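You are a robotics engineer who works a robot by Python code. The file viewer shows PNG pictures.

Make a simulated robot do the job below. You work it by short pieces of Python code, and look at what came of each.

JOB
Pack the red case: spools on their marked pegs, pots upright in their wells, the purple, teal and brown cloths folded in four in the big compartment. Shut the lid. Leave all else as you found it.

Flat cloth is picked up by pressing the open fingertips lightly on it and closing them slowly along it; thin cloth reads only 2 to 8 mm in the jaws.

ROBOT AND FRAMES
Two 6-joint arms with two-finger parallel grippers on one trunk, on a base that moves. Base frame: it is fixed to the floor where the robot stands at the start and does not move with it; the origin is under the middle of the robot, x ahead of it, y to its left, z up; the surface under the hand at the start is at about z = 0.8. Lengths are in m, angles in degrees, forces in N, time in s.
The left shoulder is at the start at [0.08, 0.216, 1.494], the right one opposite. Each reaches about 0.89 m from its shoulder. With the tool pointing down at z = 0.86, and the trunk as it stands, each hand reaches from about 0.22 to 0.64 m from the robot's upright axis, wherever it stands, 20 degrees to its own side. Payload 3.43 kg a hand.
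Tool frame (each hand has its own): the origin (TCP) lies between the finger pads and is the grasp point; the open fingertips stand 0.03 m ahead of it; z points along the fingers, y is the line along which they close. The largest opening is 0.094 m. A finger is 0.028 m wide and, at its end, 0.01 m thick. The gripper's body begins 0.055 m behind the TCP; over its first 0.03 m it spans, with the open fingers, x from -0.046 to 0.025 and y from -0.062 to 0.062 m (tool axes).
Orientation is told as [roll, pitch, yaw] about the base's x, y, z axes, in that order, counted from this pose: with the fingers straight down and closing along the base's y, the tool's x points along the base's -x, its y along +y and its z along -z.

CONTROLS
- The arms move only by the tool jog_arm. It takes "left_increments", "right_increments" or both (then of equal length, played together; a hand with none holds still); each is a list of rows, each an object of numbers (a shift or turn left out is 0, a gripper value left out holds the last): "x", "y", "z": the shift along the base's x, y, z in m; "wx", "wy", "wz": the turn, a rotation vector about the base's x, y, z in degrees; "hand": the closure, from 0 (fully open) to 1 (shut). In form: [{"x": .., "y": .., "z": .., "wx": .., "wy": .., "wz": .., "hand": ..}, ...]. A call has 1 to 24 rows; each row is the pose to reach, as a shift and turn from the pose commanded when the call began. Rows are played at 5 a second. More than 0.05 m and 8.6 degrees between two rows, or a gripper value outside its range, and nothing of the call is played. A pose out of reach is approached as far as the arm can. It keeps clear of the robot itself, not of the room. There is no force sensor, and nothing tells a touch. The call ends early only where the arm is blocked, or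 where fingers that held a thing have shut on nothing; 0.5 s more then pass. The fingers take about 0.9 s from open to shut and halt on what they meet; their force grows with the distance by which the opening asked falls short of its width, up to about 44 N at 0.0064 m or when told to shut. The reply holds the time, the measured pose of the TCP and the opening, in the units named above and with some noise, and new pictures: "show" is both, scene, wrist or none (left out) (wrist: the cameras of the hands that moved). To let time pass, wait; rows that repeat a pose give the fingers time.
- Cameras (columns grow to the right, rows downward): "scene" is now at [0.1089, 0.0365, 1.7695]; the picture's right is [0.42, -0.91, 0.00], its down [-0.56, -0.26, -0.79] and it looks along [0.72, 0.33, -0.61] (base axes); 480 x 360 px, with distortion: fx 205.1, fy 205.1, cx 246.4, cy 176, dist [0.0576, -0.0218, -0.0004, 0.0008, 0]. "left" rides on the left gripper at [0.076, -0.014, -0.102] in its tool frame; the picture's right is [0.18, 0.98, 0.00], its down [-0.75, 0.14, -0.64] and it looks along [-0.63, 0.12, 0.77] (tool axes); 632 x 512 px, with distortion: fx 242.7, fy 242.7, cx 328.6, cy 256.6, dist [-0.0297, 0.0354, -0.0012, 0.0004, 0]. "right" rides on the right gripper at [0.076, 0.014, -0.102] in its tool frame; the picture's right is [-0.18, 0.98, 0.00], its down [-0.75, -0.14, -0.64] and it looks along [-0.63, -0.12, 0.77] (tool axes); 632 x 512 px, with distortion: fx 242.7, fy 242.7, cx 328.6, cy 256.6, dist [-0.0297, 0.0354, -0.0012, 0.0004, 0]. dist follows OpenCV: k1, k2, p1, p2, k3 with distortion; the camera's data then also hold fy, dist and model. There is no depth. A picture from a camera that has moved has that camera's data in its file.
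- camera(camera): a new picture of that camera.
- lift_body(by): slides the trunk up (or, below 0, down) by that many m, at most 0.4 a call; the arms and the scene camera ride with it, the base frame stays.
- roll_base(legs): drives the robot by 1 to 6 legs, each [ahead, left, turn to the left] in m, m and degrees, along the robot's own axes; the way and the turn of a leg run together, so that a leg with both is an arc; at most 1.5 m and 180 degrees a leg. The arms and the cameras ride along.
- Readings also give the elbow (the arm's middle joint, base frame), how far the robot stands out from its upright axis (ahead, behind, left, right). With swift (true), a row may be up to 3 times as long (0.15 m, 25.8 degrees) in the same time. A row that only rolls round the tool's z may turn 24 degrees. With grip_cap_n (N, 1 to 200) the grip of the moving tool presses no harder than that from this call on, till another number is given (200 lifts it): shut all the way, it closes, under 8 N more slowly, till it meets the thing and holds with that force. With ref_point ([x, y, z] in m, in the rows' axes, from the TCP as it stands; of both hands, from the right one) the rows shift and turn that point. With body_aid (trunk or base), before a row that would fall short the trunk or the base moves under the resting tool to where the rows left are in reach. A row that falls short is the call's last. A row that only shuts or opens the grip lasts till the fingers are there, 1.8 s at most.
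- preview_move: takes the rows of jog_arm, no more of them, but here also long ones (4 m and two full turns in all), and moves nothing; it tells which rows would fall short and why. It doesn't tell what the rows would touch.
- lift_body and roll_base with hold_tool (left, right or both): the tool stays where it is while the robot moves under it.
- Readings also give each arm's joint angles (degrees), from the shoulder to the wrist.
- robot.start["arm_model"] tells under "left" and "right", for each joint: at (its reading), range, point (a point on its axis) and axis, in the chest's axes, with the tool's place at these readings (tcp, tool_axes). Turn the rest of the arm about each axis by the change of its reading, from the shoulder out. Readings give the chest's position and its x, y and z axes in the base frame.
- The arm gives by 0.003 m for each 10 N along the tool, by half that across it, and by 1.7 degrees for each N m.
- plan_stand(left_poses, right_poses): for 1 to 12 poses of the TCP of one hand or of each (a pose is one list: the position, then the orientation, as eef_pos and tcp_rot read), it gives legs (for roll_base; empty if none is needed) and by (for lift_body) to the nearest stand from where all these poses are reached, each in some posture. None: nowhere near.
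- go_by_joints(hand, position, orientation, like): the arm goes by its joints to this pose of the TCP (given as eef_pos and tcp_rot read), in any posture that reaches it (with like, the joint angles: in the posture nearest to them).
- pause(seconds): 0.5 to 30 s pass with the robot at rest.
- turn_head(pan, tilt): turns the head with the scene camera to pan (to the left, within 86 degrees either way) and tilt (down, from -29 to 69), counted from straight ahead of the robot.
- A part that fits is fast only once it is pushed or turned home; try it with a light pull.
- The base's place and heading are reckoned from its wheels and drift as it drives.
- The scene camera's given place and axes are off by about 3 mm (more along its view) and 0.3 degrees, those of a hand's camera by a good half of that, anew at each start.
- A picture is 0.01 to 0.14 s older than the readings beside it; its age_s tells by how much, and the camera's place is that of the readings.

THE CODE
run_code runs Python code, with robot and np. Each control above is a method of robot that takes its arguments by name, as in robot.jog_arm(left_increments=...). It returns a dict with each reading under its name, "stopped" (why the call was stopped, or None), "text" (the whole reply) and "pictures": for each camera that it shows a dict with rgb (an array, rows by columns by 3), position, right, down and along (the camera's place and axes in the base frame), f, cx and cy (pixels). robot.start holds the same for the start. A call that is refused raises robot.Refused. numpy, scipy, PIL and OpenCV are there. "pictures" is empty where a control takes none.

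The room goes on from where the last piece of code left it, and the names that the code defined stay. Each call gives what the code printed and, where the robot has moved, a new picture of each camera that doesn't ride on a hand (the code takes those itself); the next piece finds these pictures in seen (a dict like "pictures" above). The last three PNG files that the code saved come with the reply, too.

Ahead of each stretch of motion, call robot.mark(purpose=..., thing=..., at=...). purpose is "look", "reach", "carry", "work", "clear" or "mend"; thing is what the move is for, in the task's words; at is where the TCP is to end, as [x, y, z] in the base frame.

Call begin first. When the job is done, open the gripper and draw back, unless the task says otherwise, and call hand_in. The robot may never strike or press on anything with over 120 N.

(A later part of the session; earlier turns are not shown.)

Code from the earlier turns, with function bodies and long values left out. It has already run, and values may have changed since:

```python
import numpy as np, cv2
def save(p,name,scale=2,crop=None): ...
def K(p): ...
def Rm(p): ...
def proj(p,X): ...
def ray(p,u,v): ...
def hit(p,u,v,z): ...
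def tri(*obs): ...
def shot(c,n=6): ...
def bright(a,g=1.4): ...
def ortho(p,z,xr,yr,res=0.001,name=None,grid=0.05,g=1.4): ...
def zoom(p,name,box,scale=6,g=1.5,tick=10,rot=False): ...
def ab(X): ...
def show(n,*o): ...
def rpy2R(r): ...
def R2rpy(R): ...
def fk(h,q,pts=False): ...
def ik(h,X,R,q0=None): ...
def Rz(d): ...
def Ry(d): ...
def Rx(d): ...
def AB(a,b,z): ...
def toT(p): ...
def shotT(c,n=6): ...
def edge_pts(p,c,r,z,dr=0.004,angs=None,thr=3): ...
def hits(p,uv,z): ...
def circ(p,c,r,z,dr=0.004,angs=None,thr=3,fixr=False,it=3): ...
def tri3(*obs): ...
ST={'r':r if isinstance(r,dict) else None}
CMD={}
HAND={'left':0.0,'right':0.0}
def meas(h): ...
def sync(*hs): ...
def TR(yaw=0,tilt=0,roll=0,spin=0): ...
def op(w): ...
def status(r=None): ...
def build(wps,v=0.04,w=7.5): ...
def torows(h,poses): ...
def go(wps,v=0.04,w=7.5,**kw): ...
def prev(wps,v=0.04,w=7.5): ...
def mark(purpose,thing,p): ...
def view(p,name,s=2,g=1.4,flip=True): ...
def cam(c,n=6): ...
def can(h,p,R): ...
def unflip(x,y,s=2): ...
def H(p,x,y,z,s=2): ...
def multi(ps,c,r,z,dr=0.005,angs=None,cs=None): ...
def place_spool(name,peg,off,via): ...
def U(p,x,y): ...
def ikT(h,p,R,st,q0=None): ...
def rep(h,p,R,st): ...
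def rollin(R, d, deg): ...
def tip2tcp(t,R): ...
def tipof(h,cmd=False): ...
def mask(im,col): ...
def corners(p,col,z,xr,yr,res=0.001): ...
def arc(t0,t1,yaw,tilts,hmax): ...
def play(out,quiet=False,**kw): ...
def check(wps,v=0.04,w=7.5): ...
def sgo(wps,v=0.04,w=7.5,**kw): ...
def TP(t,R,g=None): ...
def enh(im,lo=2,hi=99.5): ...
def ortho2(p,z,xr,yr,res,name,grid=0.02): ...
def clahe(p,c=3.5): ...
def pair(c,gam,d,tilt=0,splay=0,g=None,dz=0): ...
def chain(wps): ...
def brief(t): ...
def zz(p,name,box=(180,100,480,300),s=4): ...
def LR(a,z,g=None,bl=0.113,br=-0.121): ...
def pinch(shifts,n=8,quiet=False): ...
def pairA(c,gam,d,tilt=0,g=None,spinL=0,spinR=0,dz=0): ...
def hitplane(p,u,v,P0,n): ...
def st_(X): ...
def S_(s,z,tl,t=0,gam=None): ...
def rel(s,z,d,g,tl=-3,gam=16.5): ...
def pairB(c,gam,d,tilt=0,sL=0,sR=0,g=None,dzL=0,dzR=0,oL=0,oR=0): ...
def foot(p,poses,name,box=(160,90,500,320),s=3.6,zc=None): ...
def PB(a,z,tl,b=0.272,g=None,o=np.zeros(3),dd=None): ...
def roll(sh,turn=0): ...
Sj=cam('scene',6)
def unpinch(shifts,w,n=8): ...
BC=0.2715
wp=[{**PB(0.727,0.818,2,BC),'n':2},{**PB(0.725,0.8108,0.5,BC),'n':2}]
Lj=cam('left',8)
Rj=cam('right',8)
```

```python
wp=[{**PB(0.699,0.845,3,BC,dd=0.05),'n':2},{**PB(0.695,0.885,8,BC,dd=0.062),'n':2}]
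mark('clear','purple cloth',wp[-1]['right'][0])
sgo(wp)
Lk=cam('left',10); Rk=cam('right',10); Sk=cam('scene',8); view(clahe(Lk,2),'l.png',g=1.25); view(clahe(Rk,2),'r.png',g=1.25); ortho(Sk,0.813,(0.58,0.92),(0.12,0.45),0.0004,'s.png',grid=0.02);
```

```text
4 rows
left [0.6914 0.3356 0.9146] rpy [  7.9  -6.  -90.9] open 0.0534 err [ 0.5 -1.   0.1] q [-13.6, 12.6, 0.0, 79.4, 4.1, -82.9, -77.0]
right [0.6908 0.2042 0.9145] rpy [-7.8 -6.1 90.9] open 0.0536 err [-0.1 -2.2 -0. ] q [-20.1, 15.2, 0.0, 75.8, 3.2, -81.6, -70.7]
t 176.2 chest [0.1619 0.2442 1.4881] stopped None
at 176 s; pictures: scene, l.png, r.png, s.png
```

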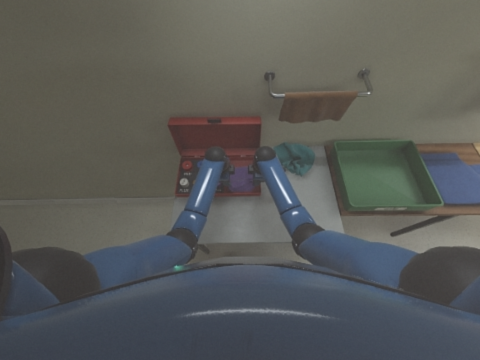

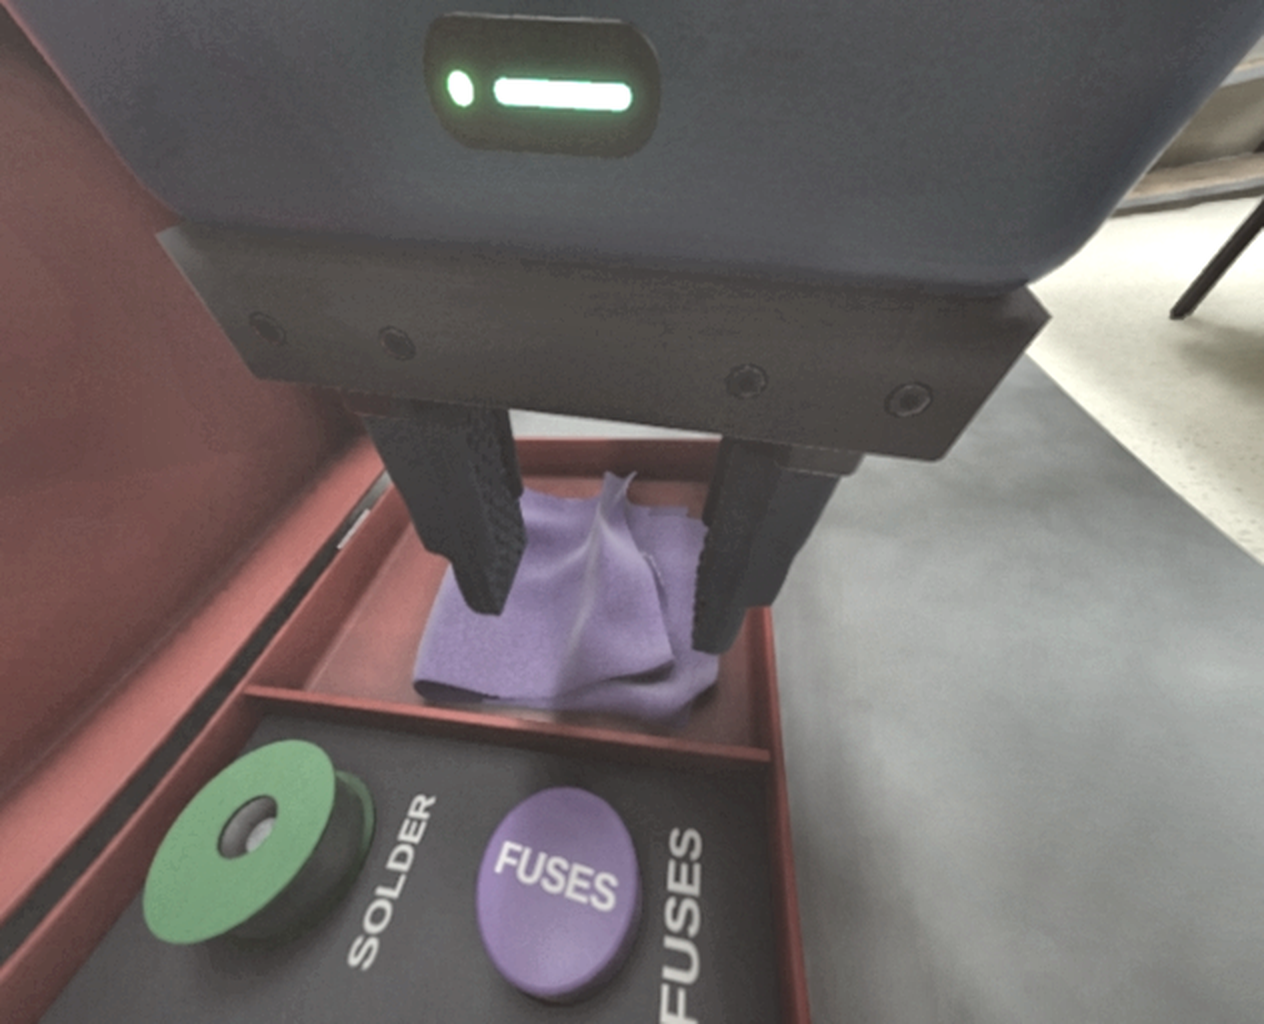

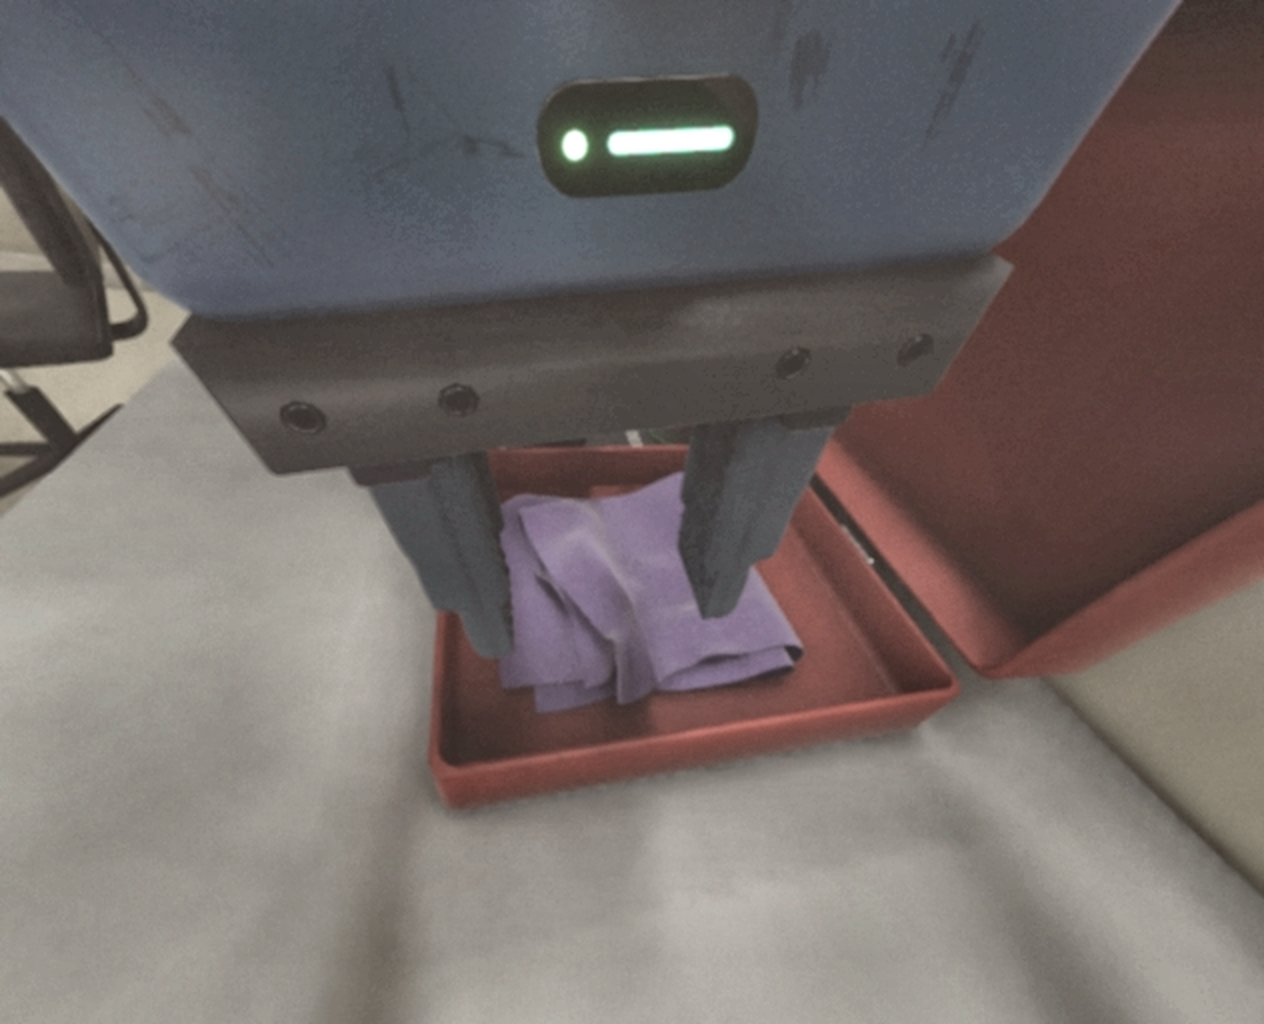

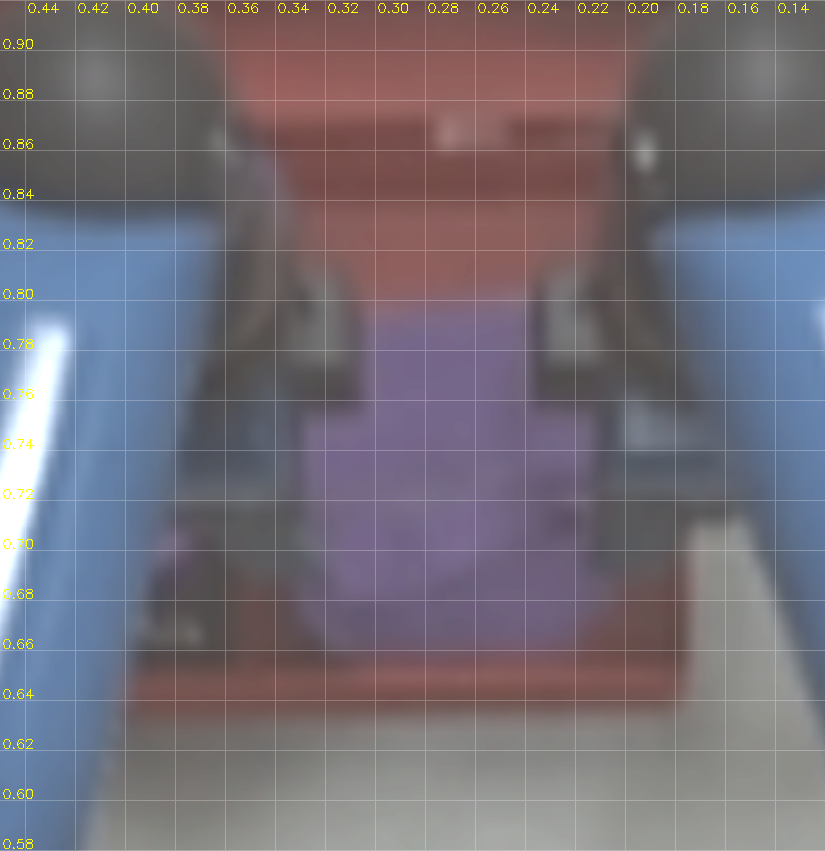

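```python
Lk=cam('left',24); Rk=cam('right',24)
zoom(clahe(Rk,3),'r.png',(260,145,400,280),8,g=1.3,tick=10); zoom(clahe(Lk,3),'l.png',(265,140,405,290),7,g=1.3,tick=10)
```

```text
at 176 s; pictures: r.png, l.png
```

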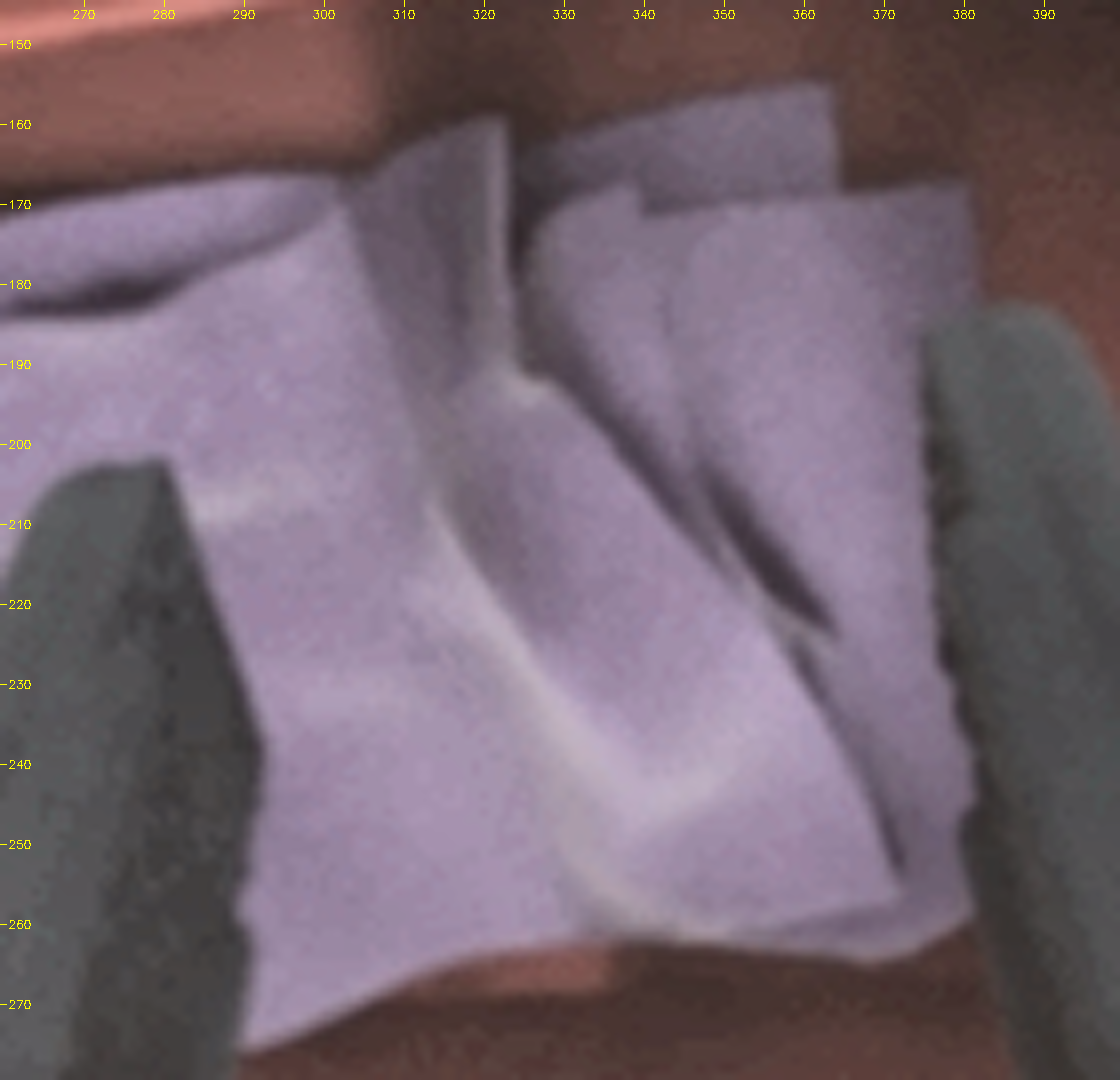

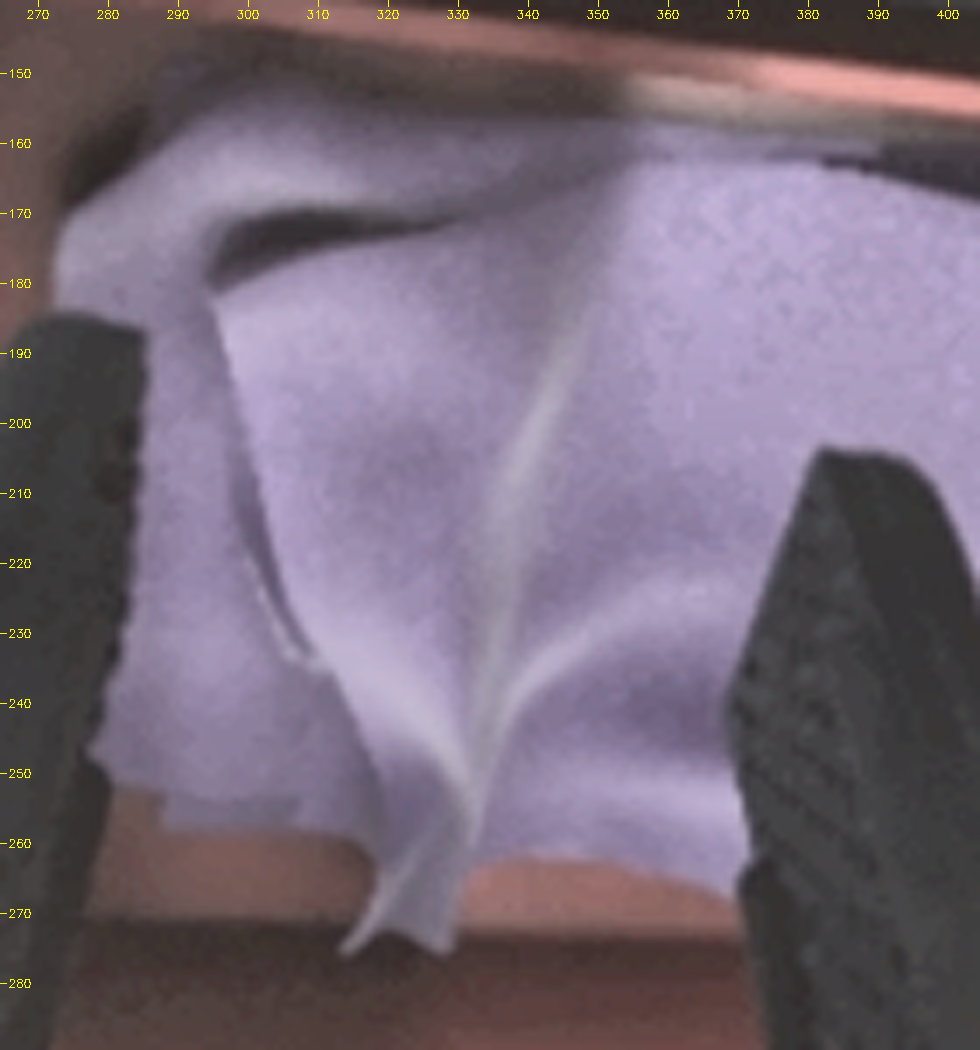

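```python
status()
Lk=cam('left',4);Rk=cam('right',4);Sk=cam('scene',4)
view(Lk,'L.png');view(Rk,'R.png')
import inspect
from PIL import Image
Image.fromarray(Sk['rgb'].astype(np.uint8)).resize((1440,1080),Image.LANCZOS).save('S.png')
```

```text
left [0.6914 0.3356 0.9146] rpy [  7.9  -6.  -90.9] open 0.0534 err [ 0.5 -1.   0.1] q [-13.6, 12.6, 0.0, 79.4, 4.1, -82.9, -77.0]
right [0.6908 0.2042 0.9145] rpy [-7.8 -6.1 90.9] open 0.0536 err [-0.1 -2.2 -0. ] q [-20.1, 15.2, 0.0, 75.8, 3.2, -81.6, -70.7]
t 176.2 chest [0.1619 0.2442 1.4881] stopped None
at 176 s; pictures: L.png, R.png, S.png
```

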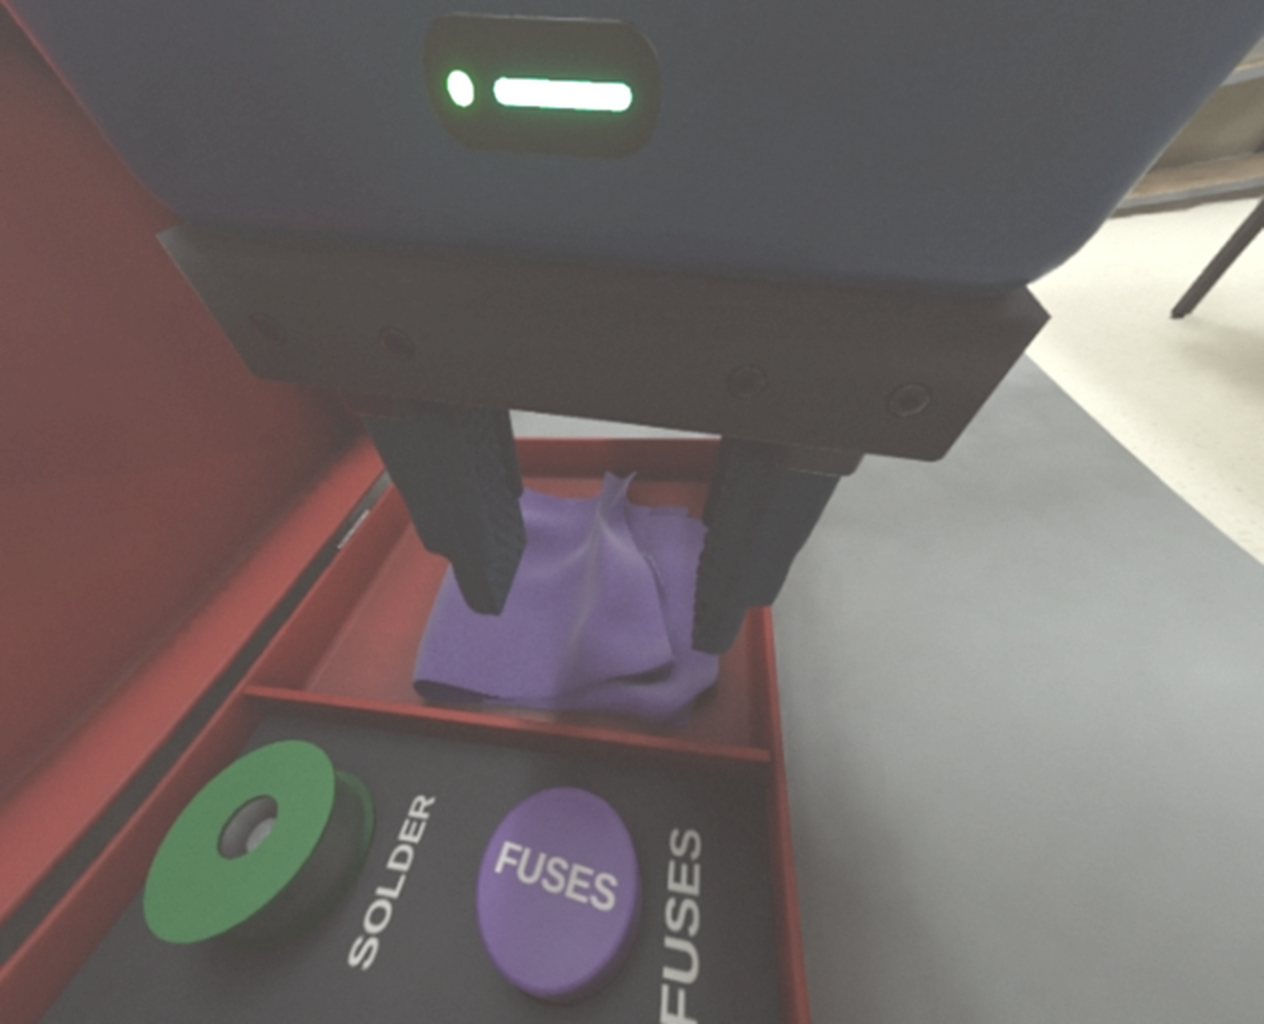

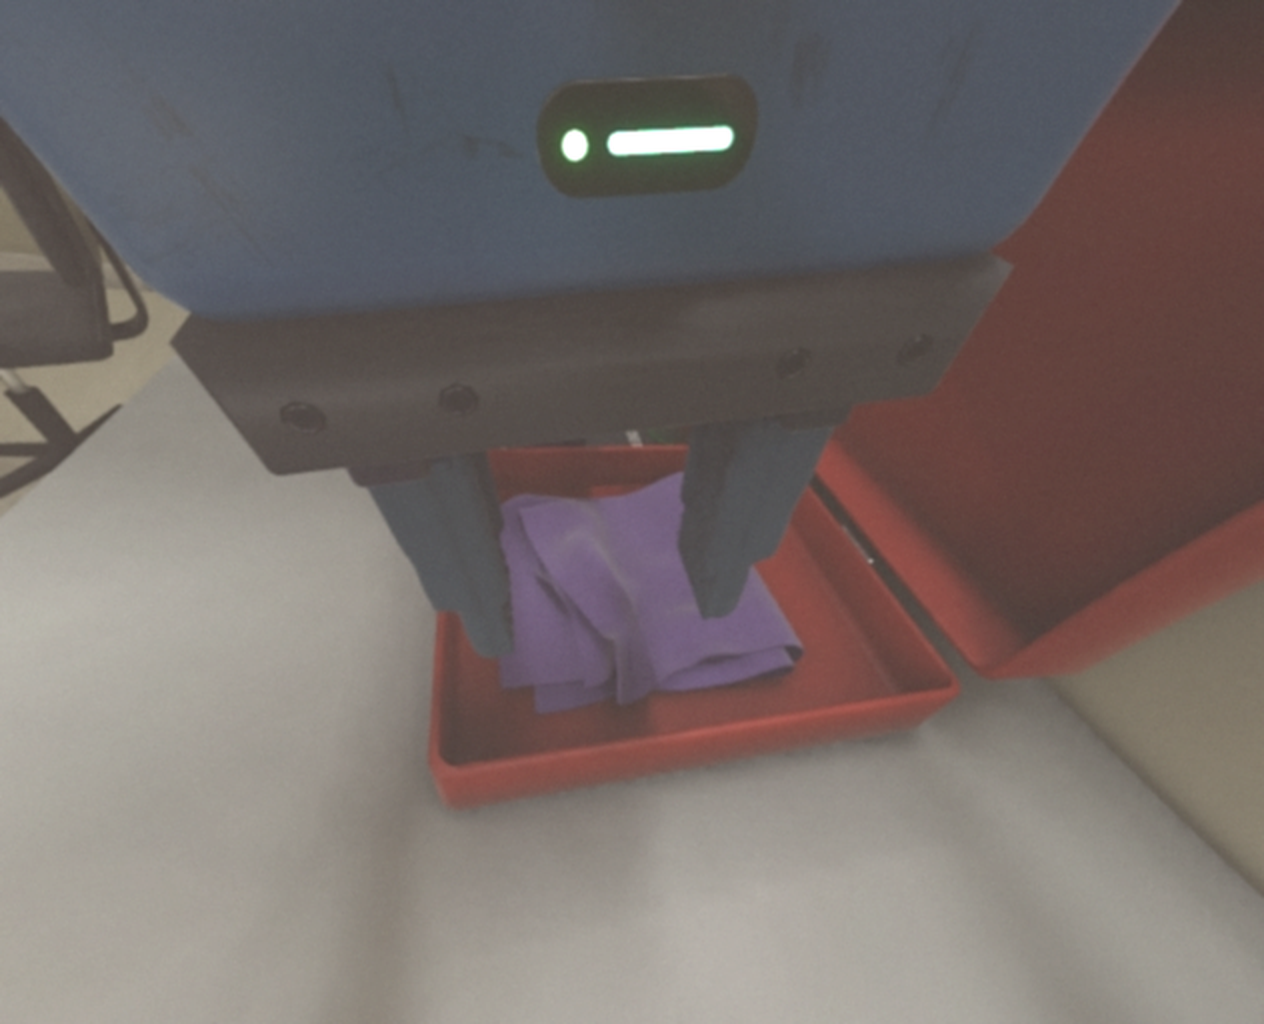

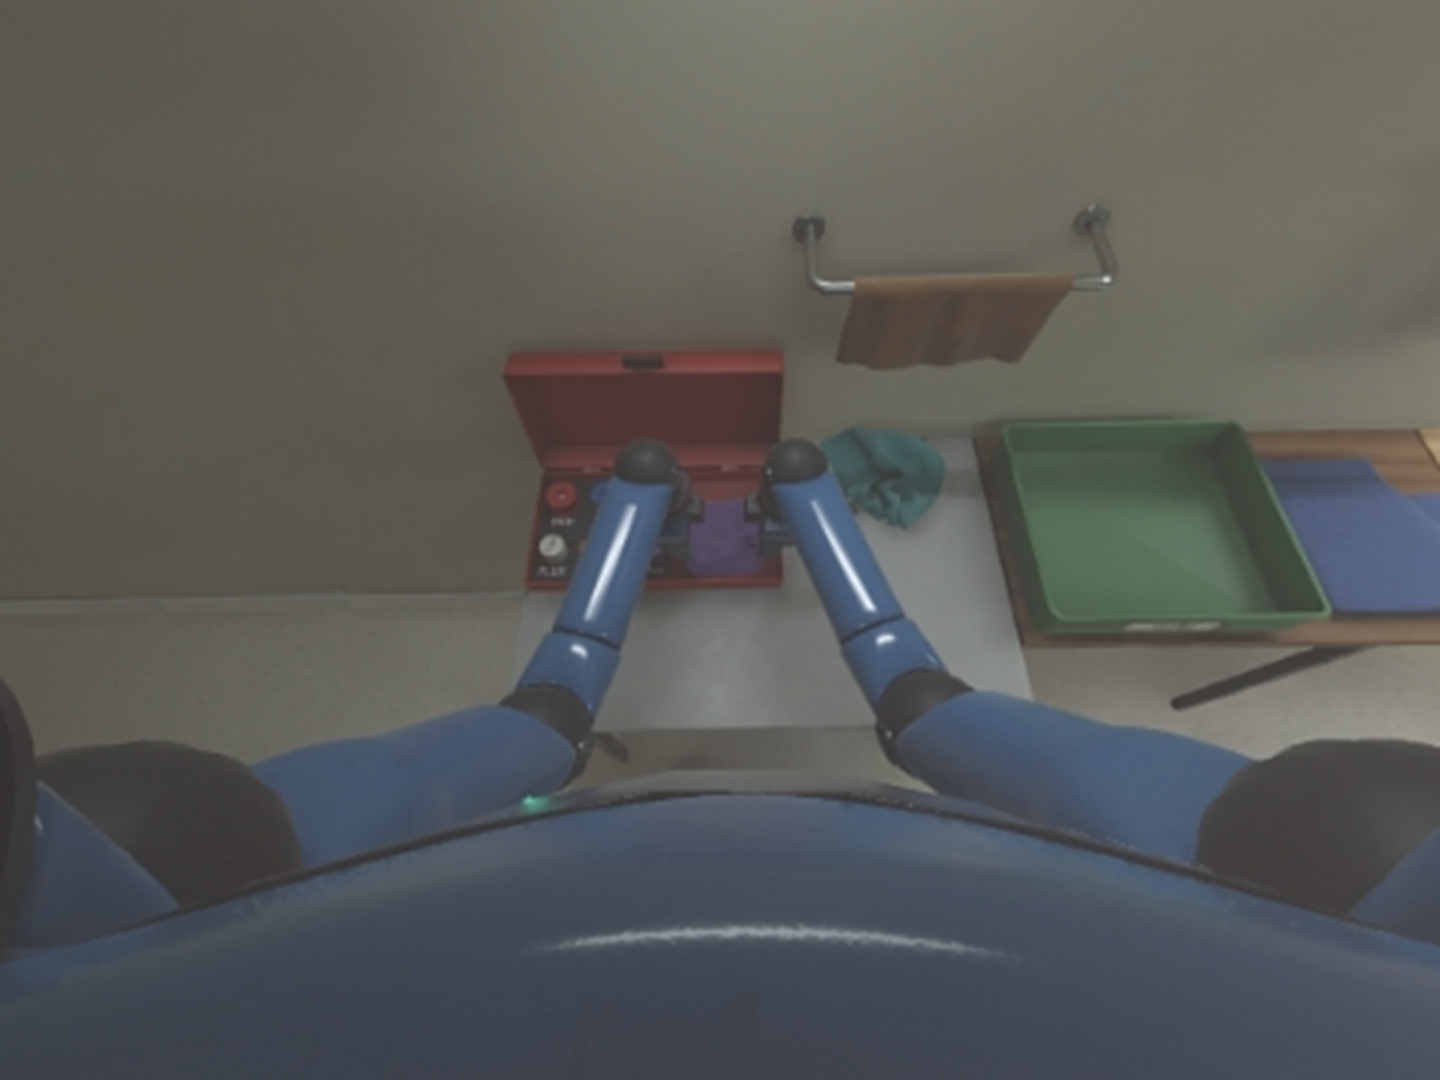

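```python
zoom(clahe(Rk,3),'Rz.png',(220,140,400,290),7,1.2,10,rot=False)
zoom(clahe(Lk,3),'Lz.png',(260,140,440,290),7,1.2,10,rot=False)
```

```text
at 176 s; pictures: Rz.png, Lz.png
```

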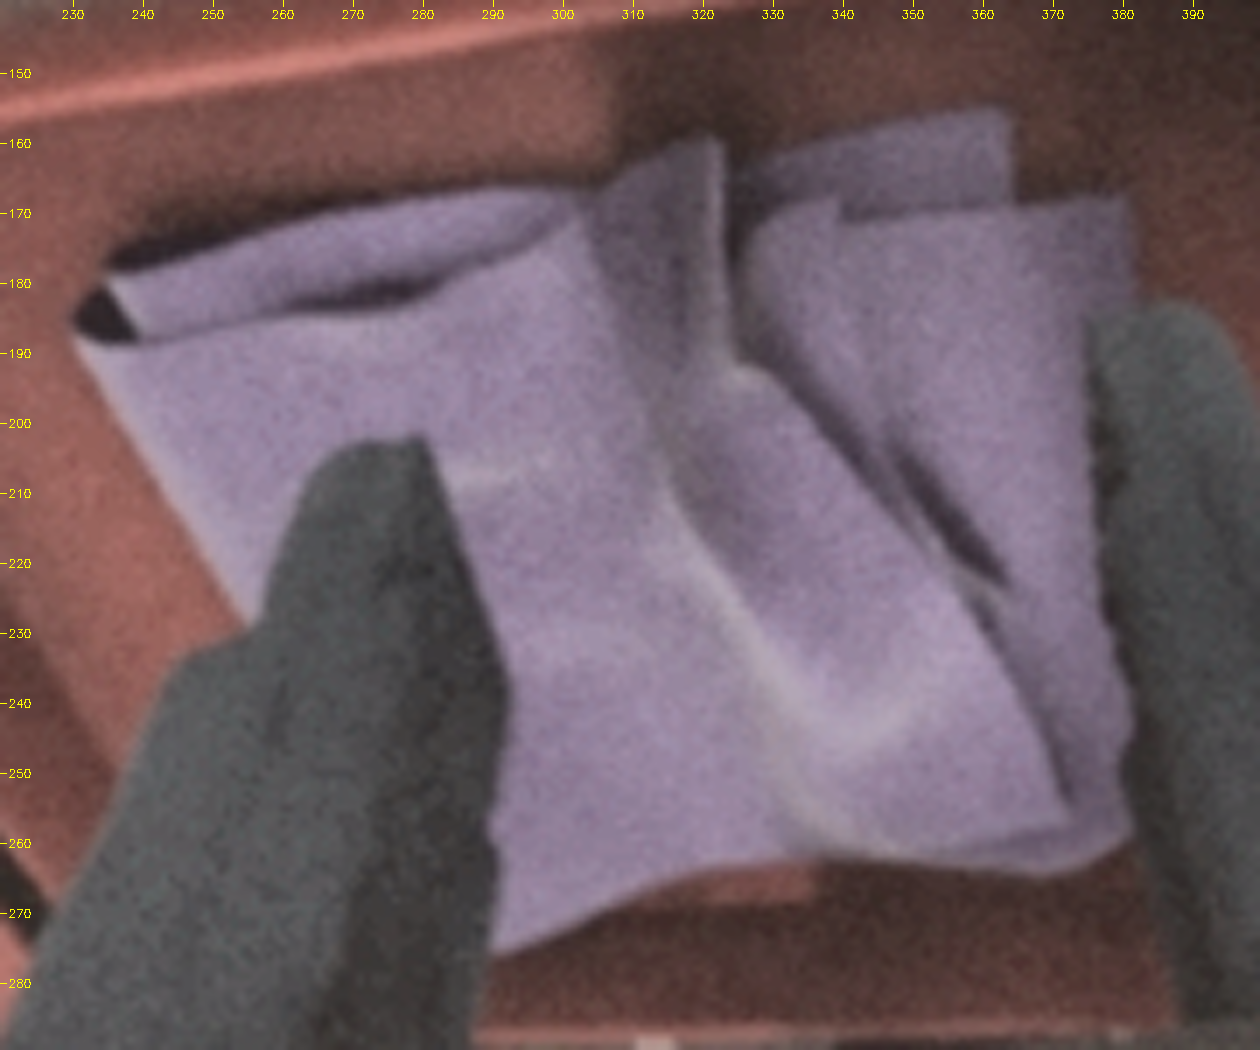

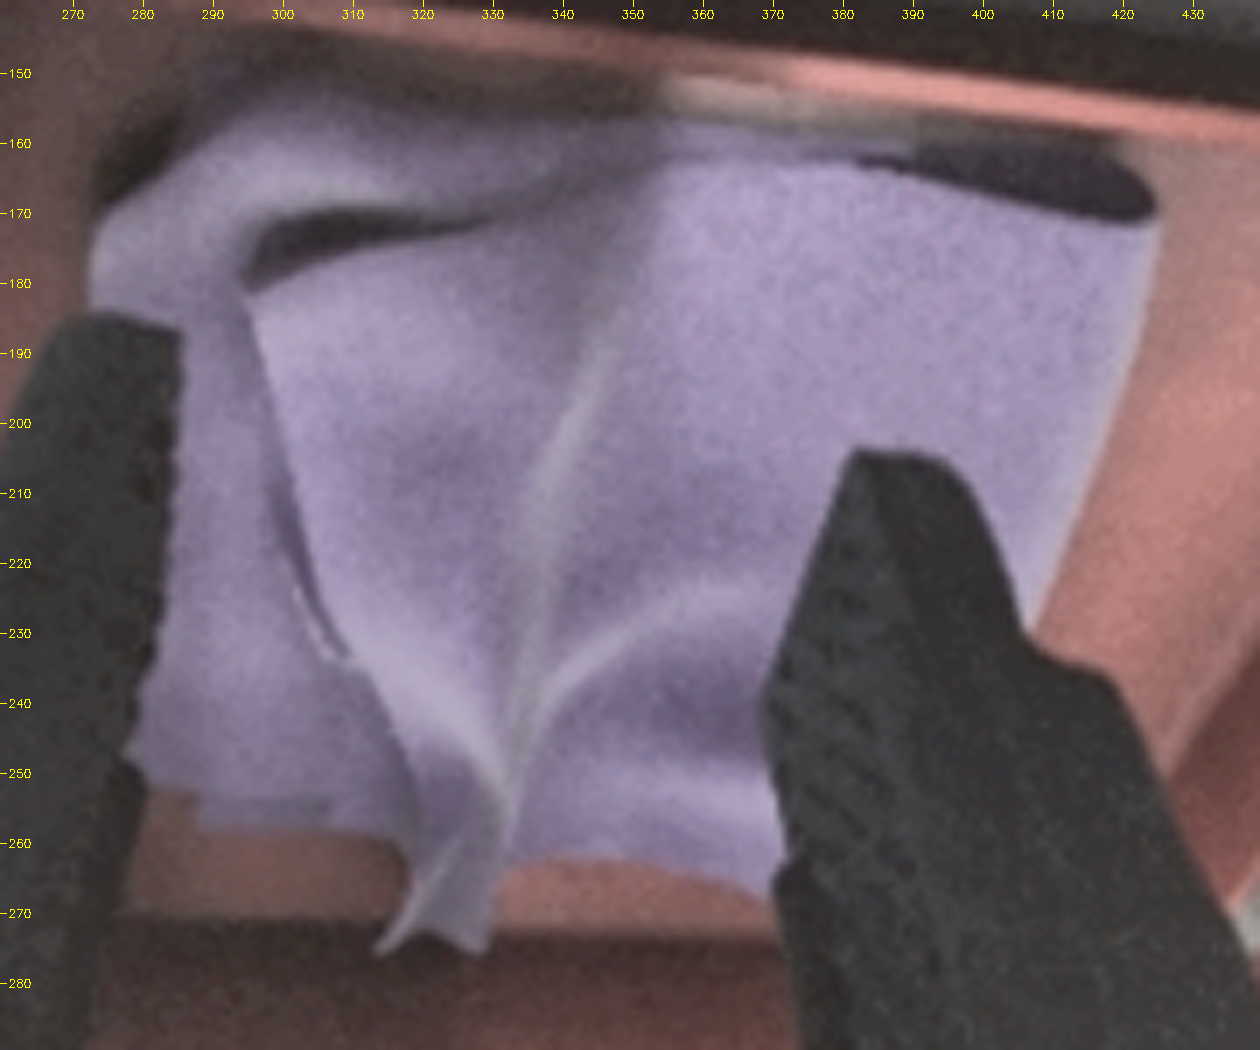

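```python
np.set_printoptions(precision=4,suppress=True)
for nm,r_,l_ in [('tipA',(322,159),(314,276)),('tipB',(322,159),(329,275)),('3rd',(339,168),(314,276)),('c3-B',(339,168),(329,275)),('other end',(324,191),(329,275)),('other end2',(324,191),(331,253)),('topleft',(372,256),(295,181)),('low1',(363,155),(288,258)),('low2',(380,167),(278,250)),('bump',(362,225),(305,232))]:
    print(nm,tri((Rk,*r_),(Lk,*l_)))
for uv in [(231,186),(238,189),(236,179),(302,168),(363,155),(380,167),(339,168),(290,276)]:
    print(uv,hit(Rk,*uv,0.808),hit(Rk,*uv,0.815))
for uv in [(425,171),(418,163),(273,172),(295,152),(295,181)]:
    print('L',uv,hit(Lk,*uv,0.809),hit(Lk,*uv,0.816))
```

```text
tipA (array([0.7074, 0.1979, 0.825 ]), [0.00276476988295753, 0.0027647698829576417])
tipB (array([0.7167, 0.2004, 0.8233]), [0.011459254795175464, 0.011459254795175611])
3rd (array([0.7003, 0.2052, 0.8302]), [0.00843696500207855, 0.008436965002078429])
c3-B (array([0.7089, 0.2079, 0.8295]), [0.016926094515368386, 0.016926094515368497])
other end (array([0.7141, 0.2192, 0.8388]), [0.00870758012489578, 0.008707580124895727])
other end2 (array([0.718 , 0.2317, 0.8174]), [0.007301261348232899, 0.0073012613482327186])
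topleft (array([0.6752, 0.3161, 0.8193]), [0.0024514278626064667, 0.002451427862606543])
low1 (array([0.6765, 0.2071, 0.8065]), [0.0024179386578908274, 0.0024179386578910586])
low2 (array([0.6637, 0.2194, 0.8062]), [0.003054791052502083, 0.0030547910525020486])
bump (array([0.6855, 0.2664, 0.8256]), [0.00600547588723197, 0.0060054758872320965])
(231, 186) [0.8029 0.2199 0.808 ] [0.798  0.2162 0.815 ]
(238, 189) [0.7973 0.2239 0.808 ] [0.7926 0.2201 0.815 ]
(236, 179) [0.7942 0.2134 0.808 ] [0.7896 0.21   0.815 ]
(302, 168) [0.7278 0.2109 0.808 ] [0.7255 0.2075 0.815 ]
(363, 155) [0.674  0.2063 0.808 ] [0.6736 0.2031 0.815 ]
(380, 167) [0.6607 0.2184 0.808 ] [0.6608 0.2148 0.815 ]
(339, 168) [0.6953 0.215  0.808 ] [0.6942 0.2115 0.815 ]
(290, 276) [0.786  0.3612 0.808 ] [0.7817 0.3526 0.815 ]
L (425, 171) [0.795  0.3344 0.809 ] [0.7903 0.3375 0.816 ]
L (418, 163) [0.7847 0.3407 0.809 ] [0.7804 0.3436 0.816 ]
L (273, 172) [0.6593 0.3165 0.809 ] [0.6595 0.3202 0.816 ]
L (295, 152) [0.6762 0.336  0.809 ] [0.6758 0.3391 0.816 ]
L (295, 181) [0.6784 0.3102 0.809 ] [0.6779 0.3142 0.816 ]
at 176 s; pictures: none, as the robot has not moved
```

```python
print(tri((Rk,303,168),(Lk,329,275)),tri((Rk,324,191),(Lk,320,263)),tri((Rk,316,210),(Lk,333,240)))
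Rr=TR(0,0,2,90)
foot(Rk,[(tip2tcp([0.7235,0.222,0.818],Rr),Rr,0.02)],'f1.png',box=(220,140,400,290),s=7)
foot(Lk,[(tip2tcp([0.7235,0.222,0.818],Rr),Rr,0.02)],'f2.png',box=(260,140,440,290),s=7)
```

```text
(array([0.7243, 0.2027, 0.8265]), [0.00316702284370859, 0.0031670228437086782]) (array([0.7105, 0.2244, 0.8277]), [0.0024695642477892076, 0.0024695642477893707]) (array([0.7232, 0.2502, 0.8173]), [0.0007632534038251069, 0.0007632534038250574])
at 176 s; pictures: f1.png, f2.png
```

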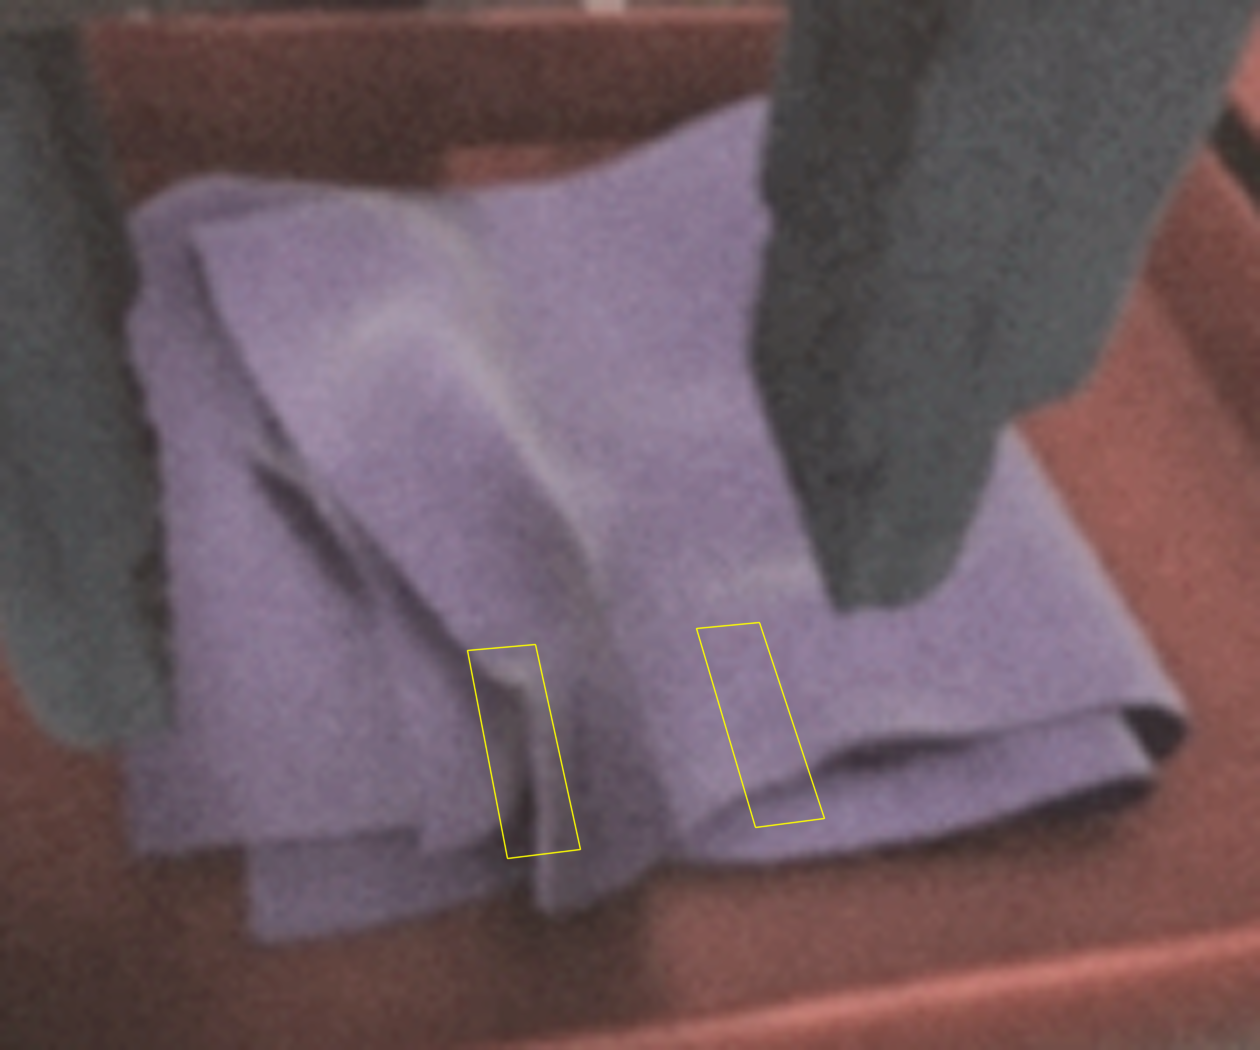

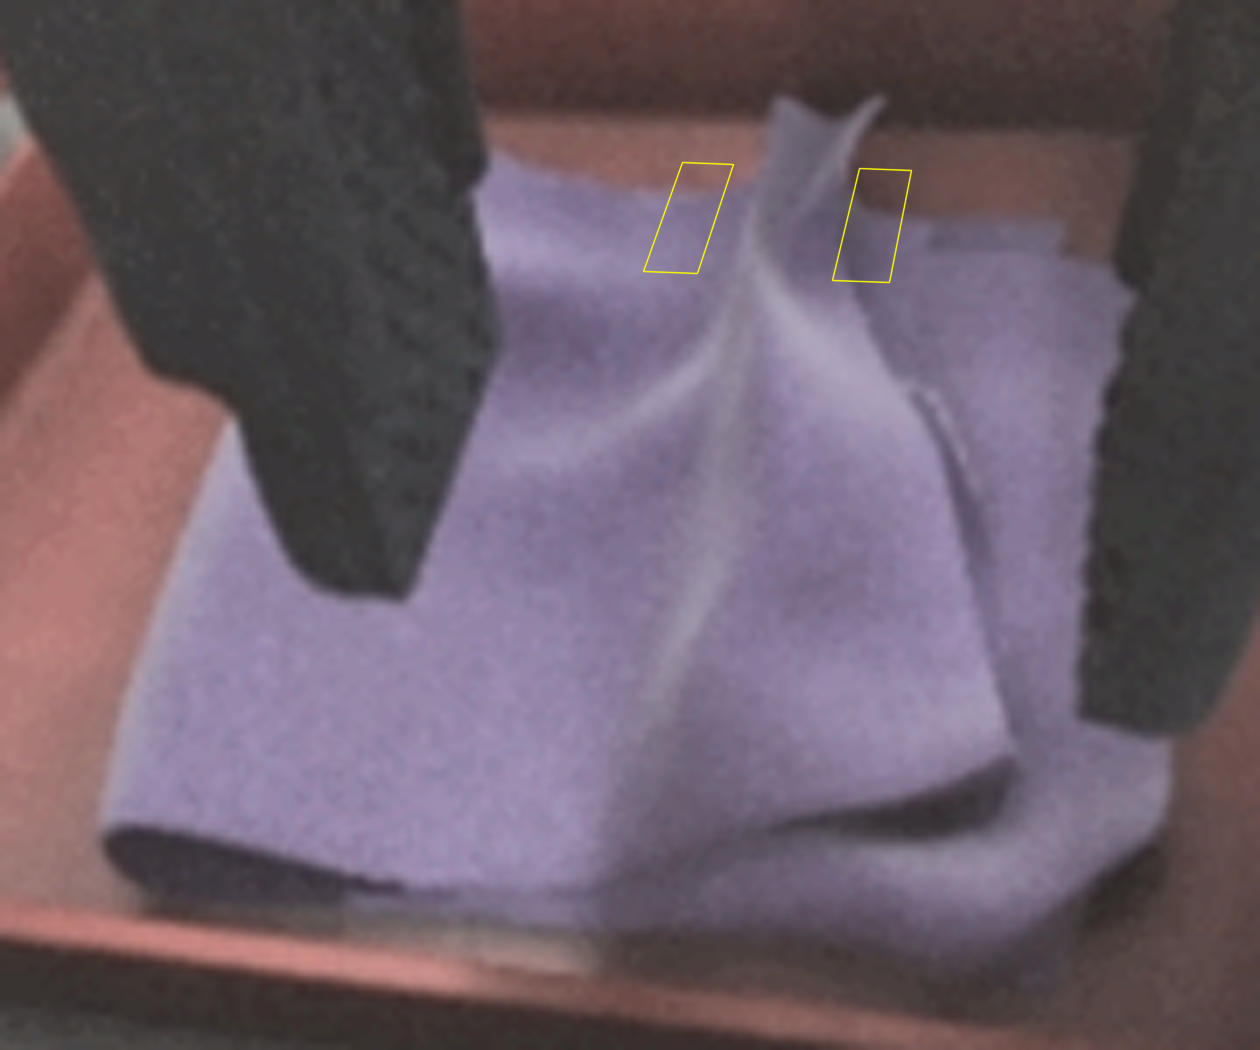

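```python
Rr=TR(0,0,2,90)
mark('work','purple cloth: smooth its top corner',tip2tcp([0.707,0.222,0.807],Rr))
w=[{'right':TP([0.727,0.221,0.846],Rr,op(0.02)),'n':4},{'right':TP([0.731,0.222,0.824],Rr,op(0.02)),'n':2.5},{'right':TP([0.7295,0.222,0.8068],Rr,op(0.024)),'n':2.5},
   {'right':TP([0.7245,0.222,0.8066],Rr,op(0.037)),'n':2},{'right':TP([0.7075,0.222,0.8072],Rr,op(0.068)),'n':5},{'right':TP([0.7065,0.221,0.825],Rr,op(0.068)),'n':1.5},{'right':TP([0.70,0.204,0.885],TR(0,6,6,90),op(0.068)),'n':2.5}]
if sgo(w):
    Lk=cam('left',4);Rk=cam('right',4)
    zoom(clahe(Rk,3),'Rz.png',(220,130,420,290),6,1.2,10,rot=False)
    zoom(clahe(Lk,3),'Lz.png',(260,140,440,290),7,1.2,10,rot=False)
```

```text
PREVIEW 20 right hand would fall short: row 9 (row 9: the arm is stretched; short by 0.004 m and 0.0 degrees; another posture of the arm reaches the last pose; with body_aid the robot looks for a place from which the rows are in reach)
at 176 s; pictures: scene
```

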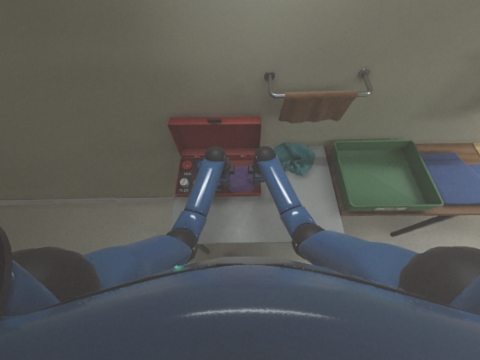

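```python
mark('work','purple cloth: smooth its top corner',tip2tcp([0.707,0.222,0.807],Rr))
ST['r']=robot.lift_body(by=-0.03); sync(); status()
w[0]['n']=3.5
if sgo(w):
    Lk=cam('left',4);Rk=cam('right',4)
    zoom(clahe(Rk,3),'Rz.png',(220,130,420,290),6,1.2,10,rot=False)
    zoom(clahe(Lk,3),'Lz.png',(240,120,460,300),6,1.2,10,rot=False)
```

```text
left [0.6911 0.3356 0.8854] rpy [  8.   -6.  -90.9] open 0.0534 err [0. 0. 0.] q [-13.6, 12.6, 0.0, 79.4, 4.1, -82.9, -77.0]
right [0.6906 0.2043 0.8849] rpy [-7.8 -6.1 90.9] open 0.0536 err [0. 0. 0.] q [-20.0, 15.3, 0.0, 75.7, 3.2, -81.5, -70.7]
t 177.3 chest [0.161  0.2442 1.4585] stopped None
20 rows
left [0.6911 0.3354 0.8852] rpy [  7.9  -6.  -90.9] open 0.0534 err [ 0.  -0.2 -0.2] q [-13.6, 12.6, 0.0, 79.3, 4.1, -82.9, -77.0]
right [0.6968 0.2012 0.9146] rpy [-6.4 -5.7 90.3] open 0.0684 err [-0.   0.4 -0.1] q [-19.4, 16.7, 0.0, 79.1, 3.3, -87.9, -70.4]
t 181.6 chest [0.1611 0.2437 1.4585] stopped None
at 182 s; pictures: scene, Rz.png, Lz.png
```

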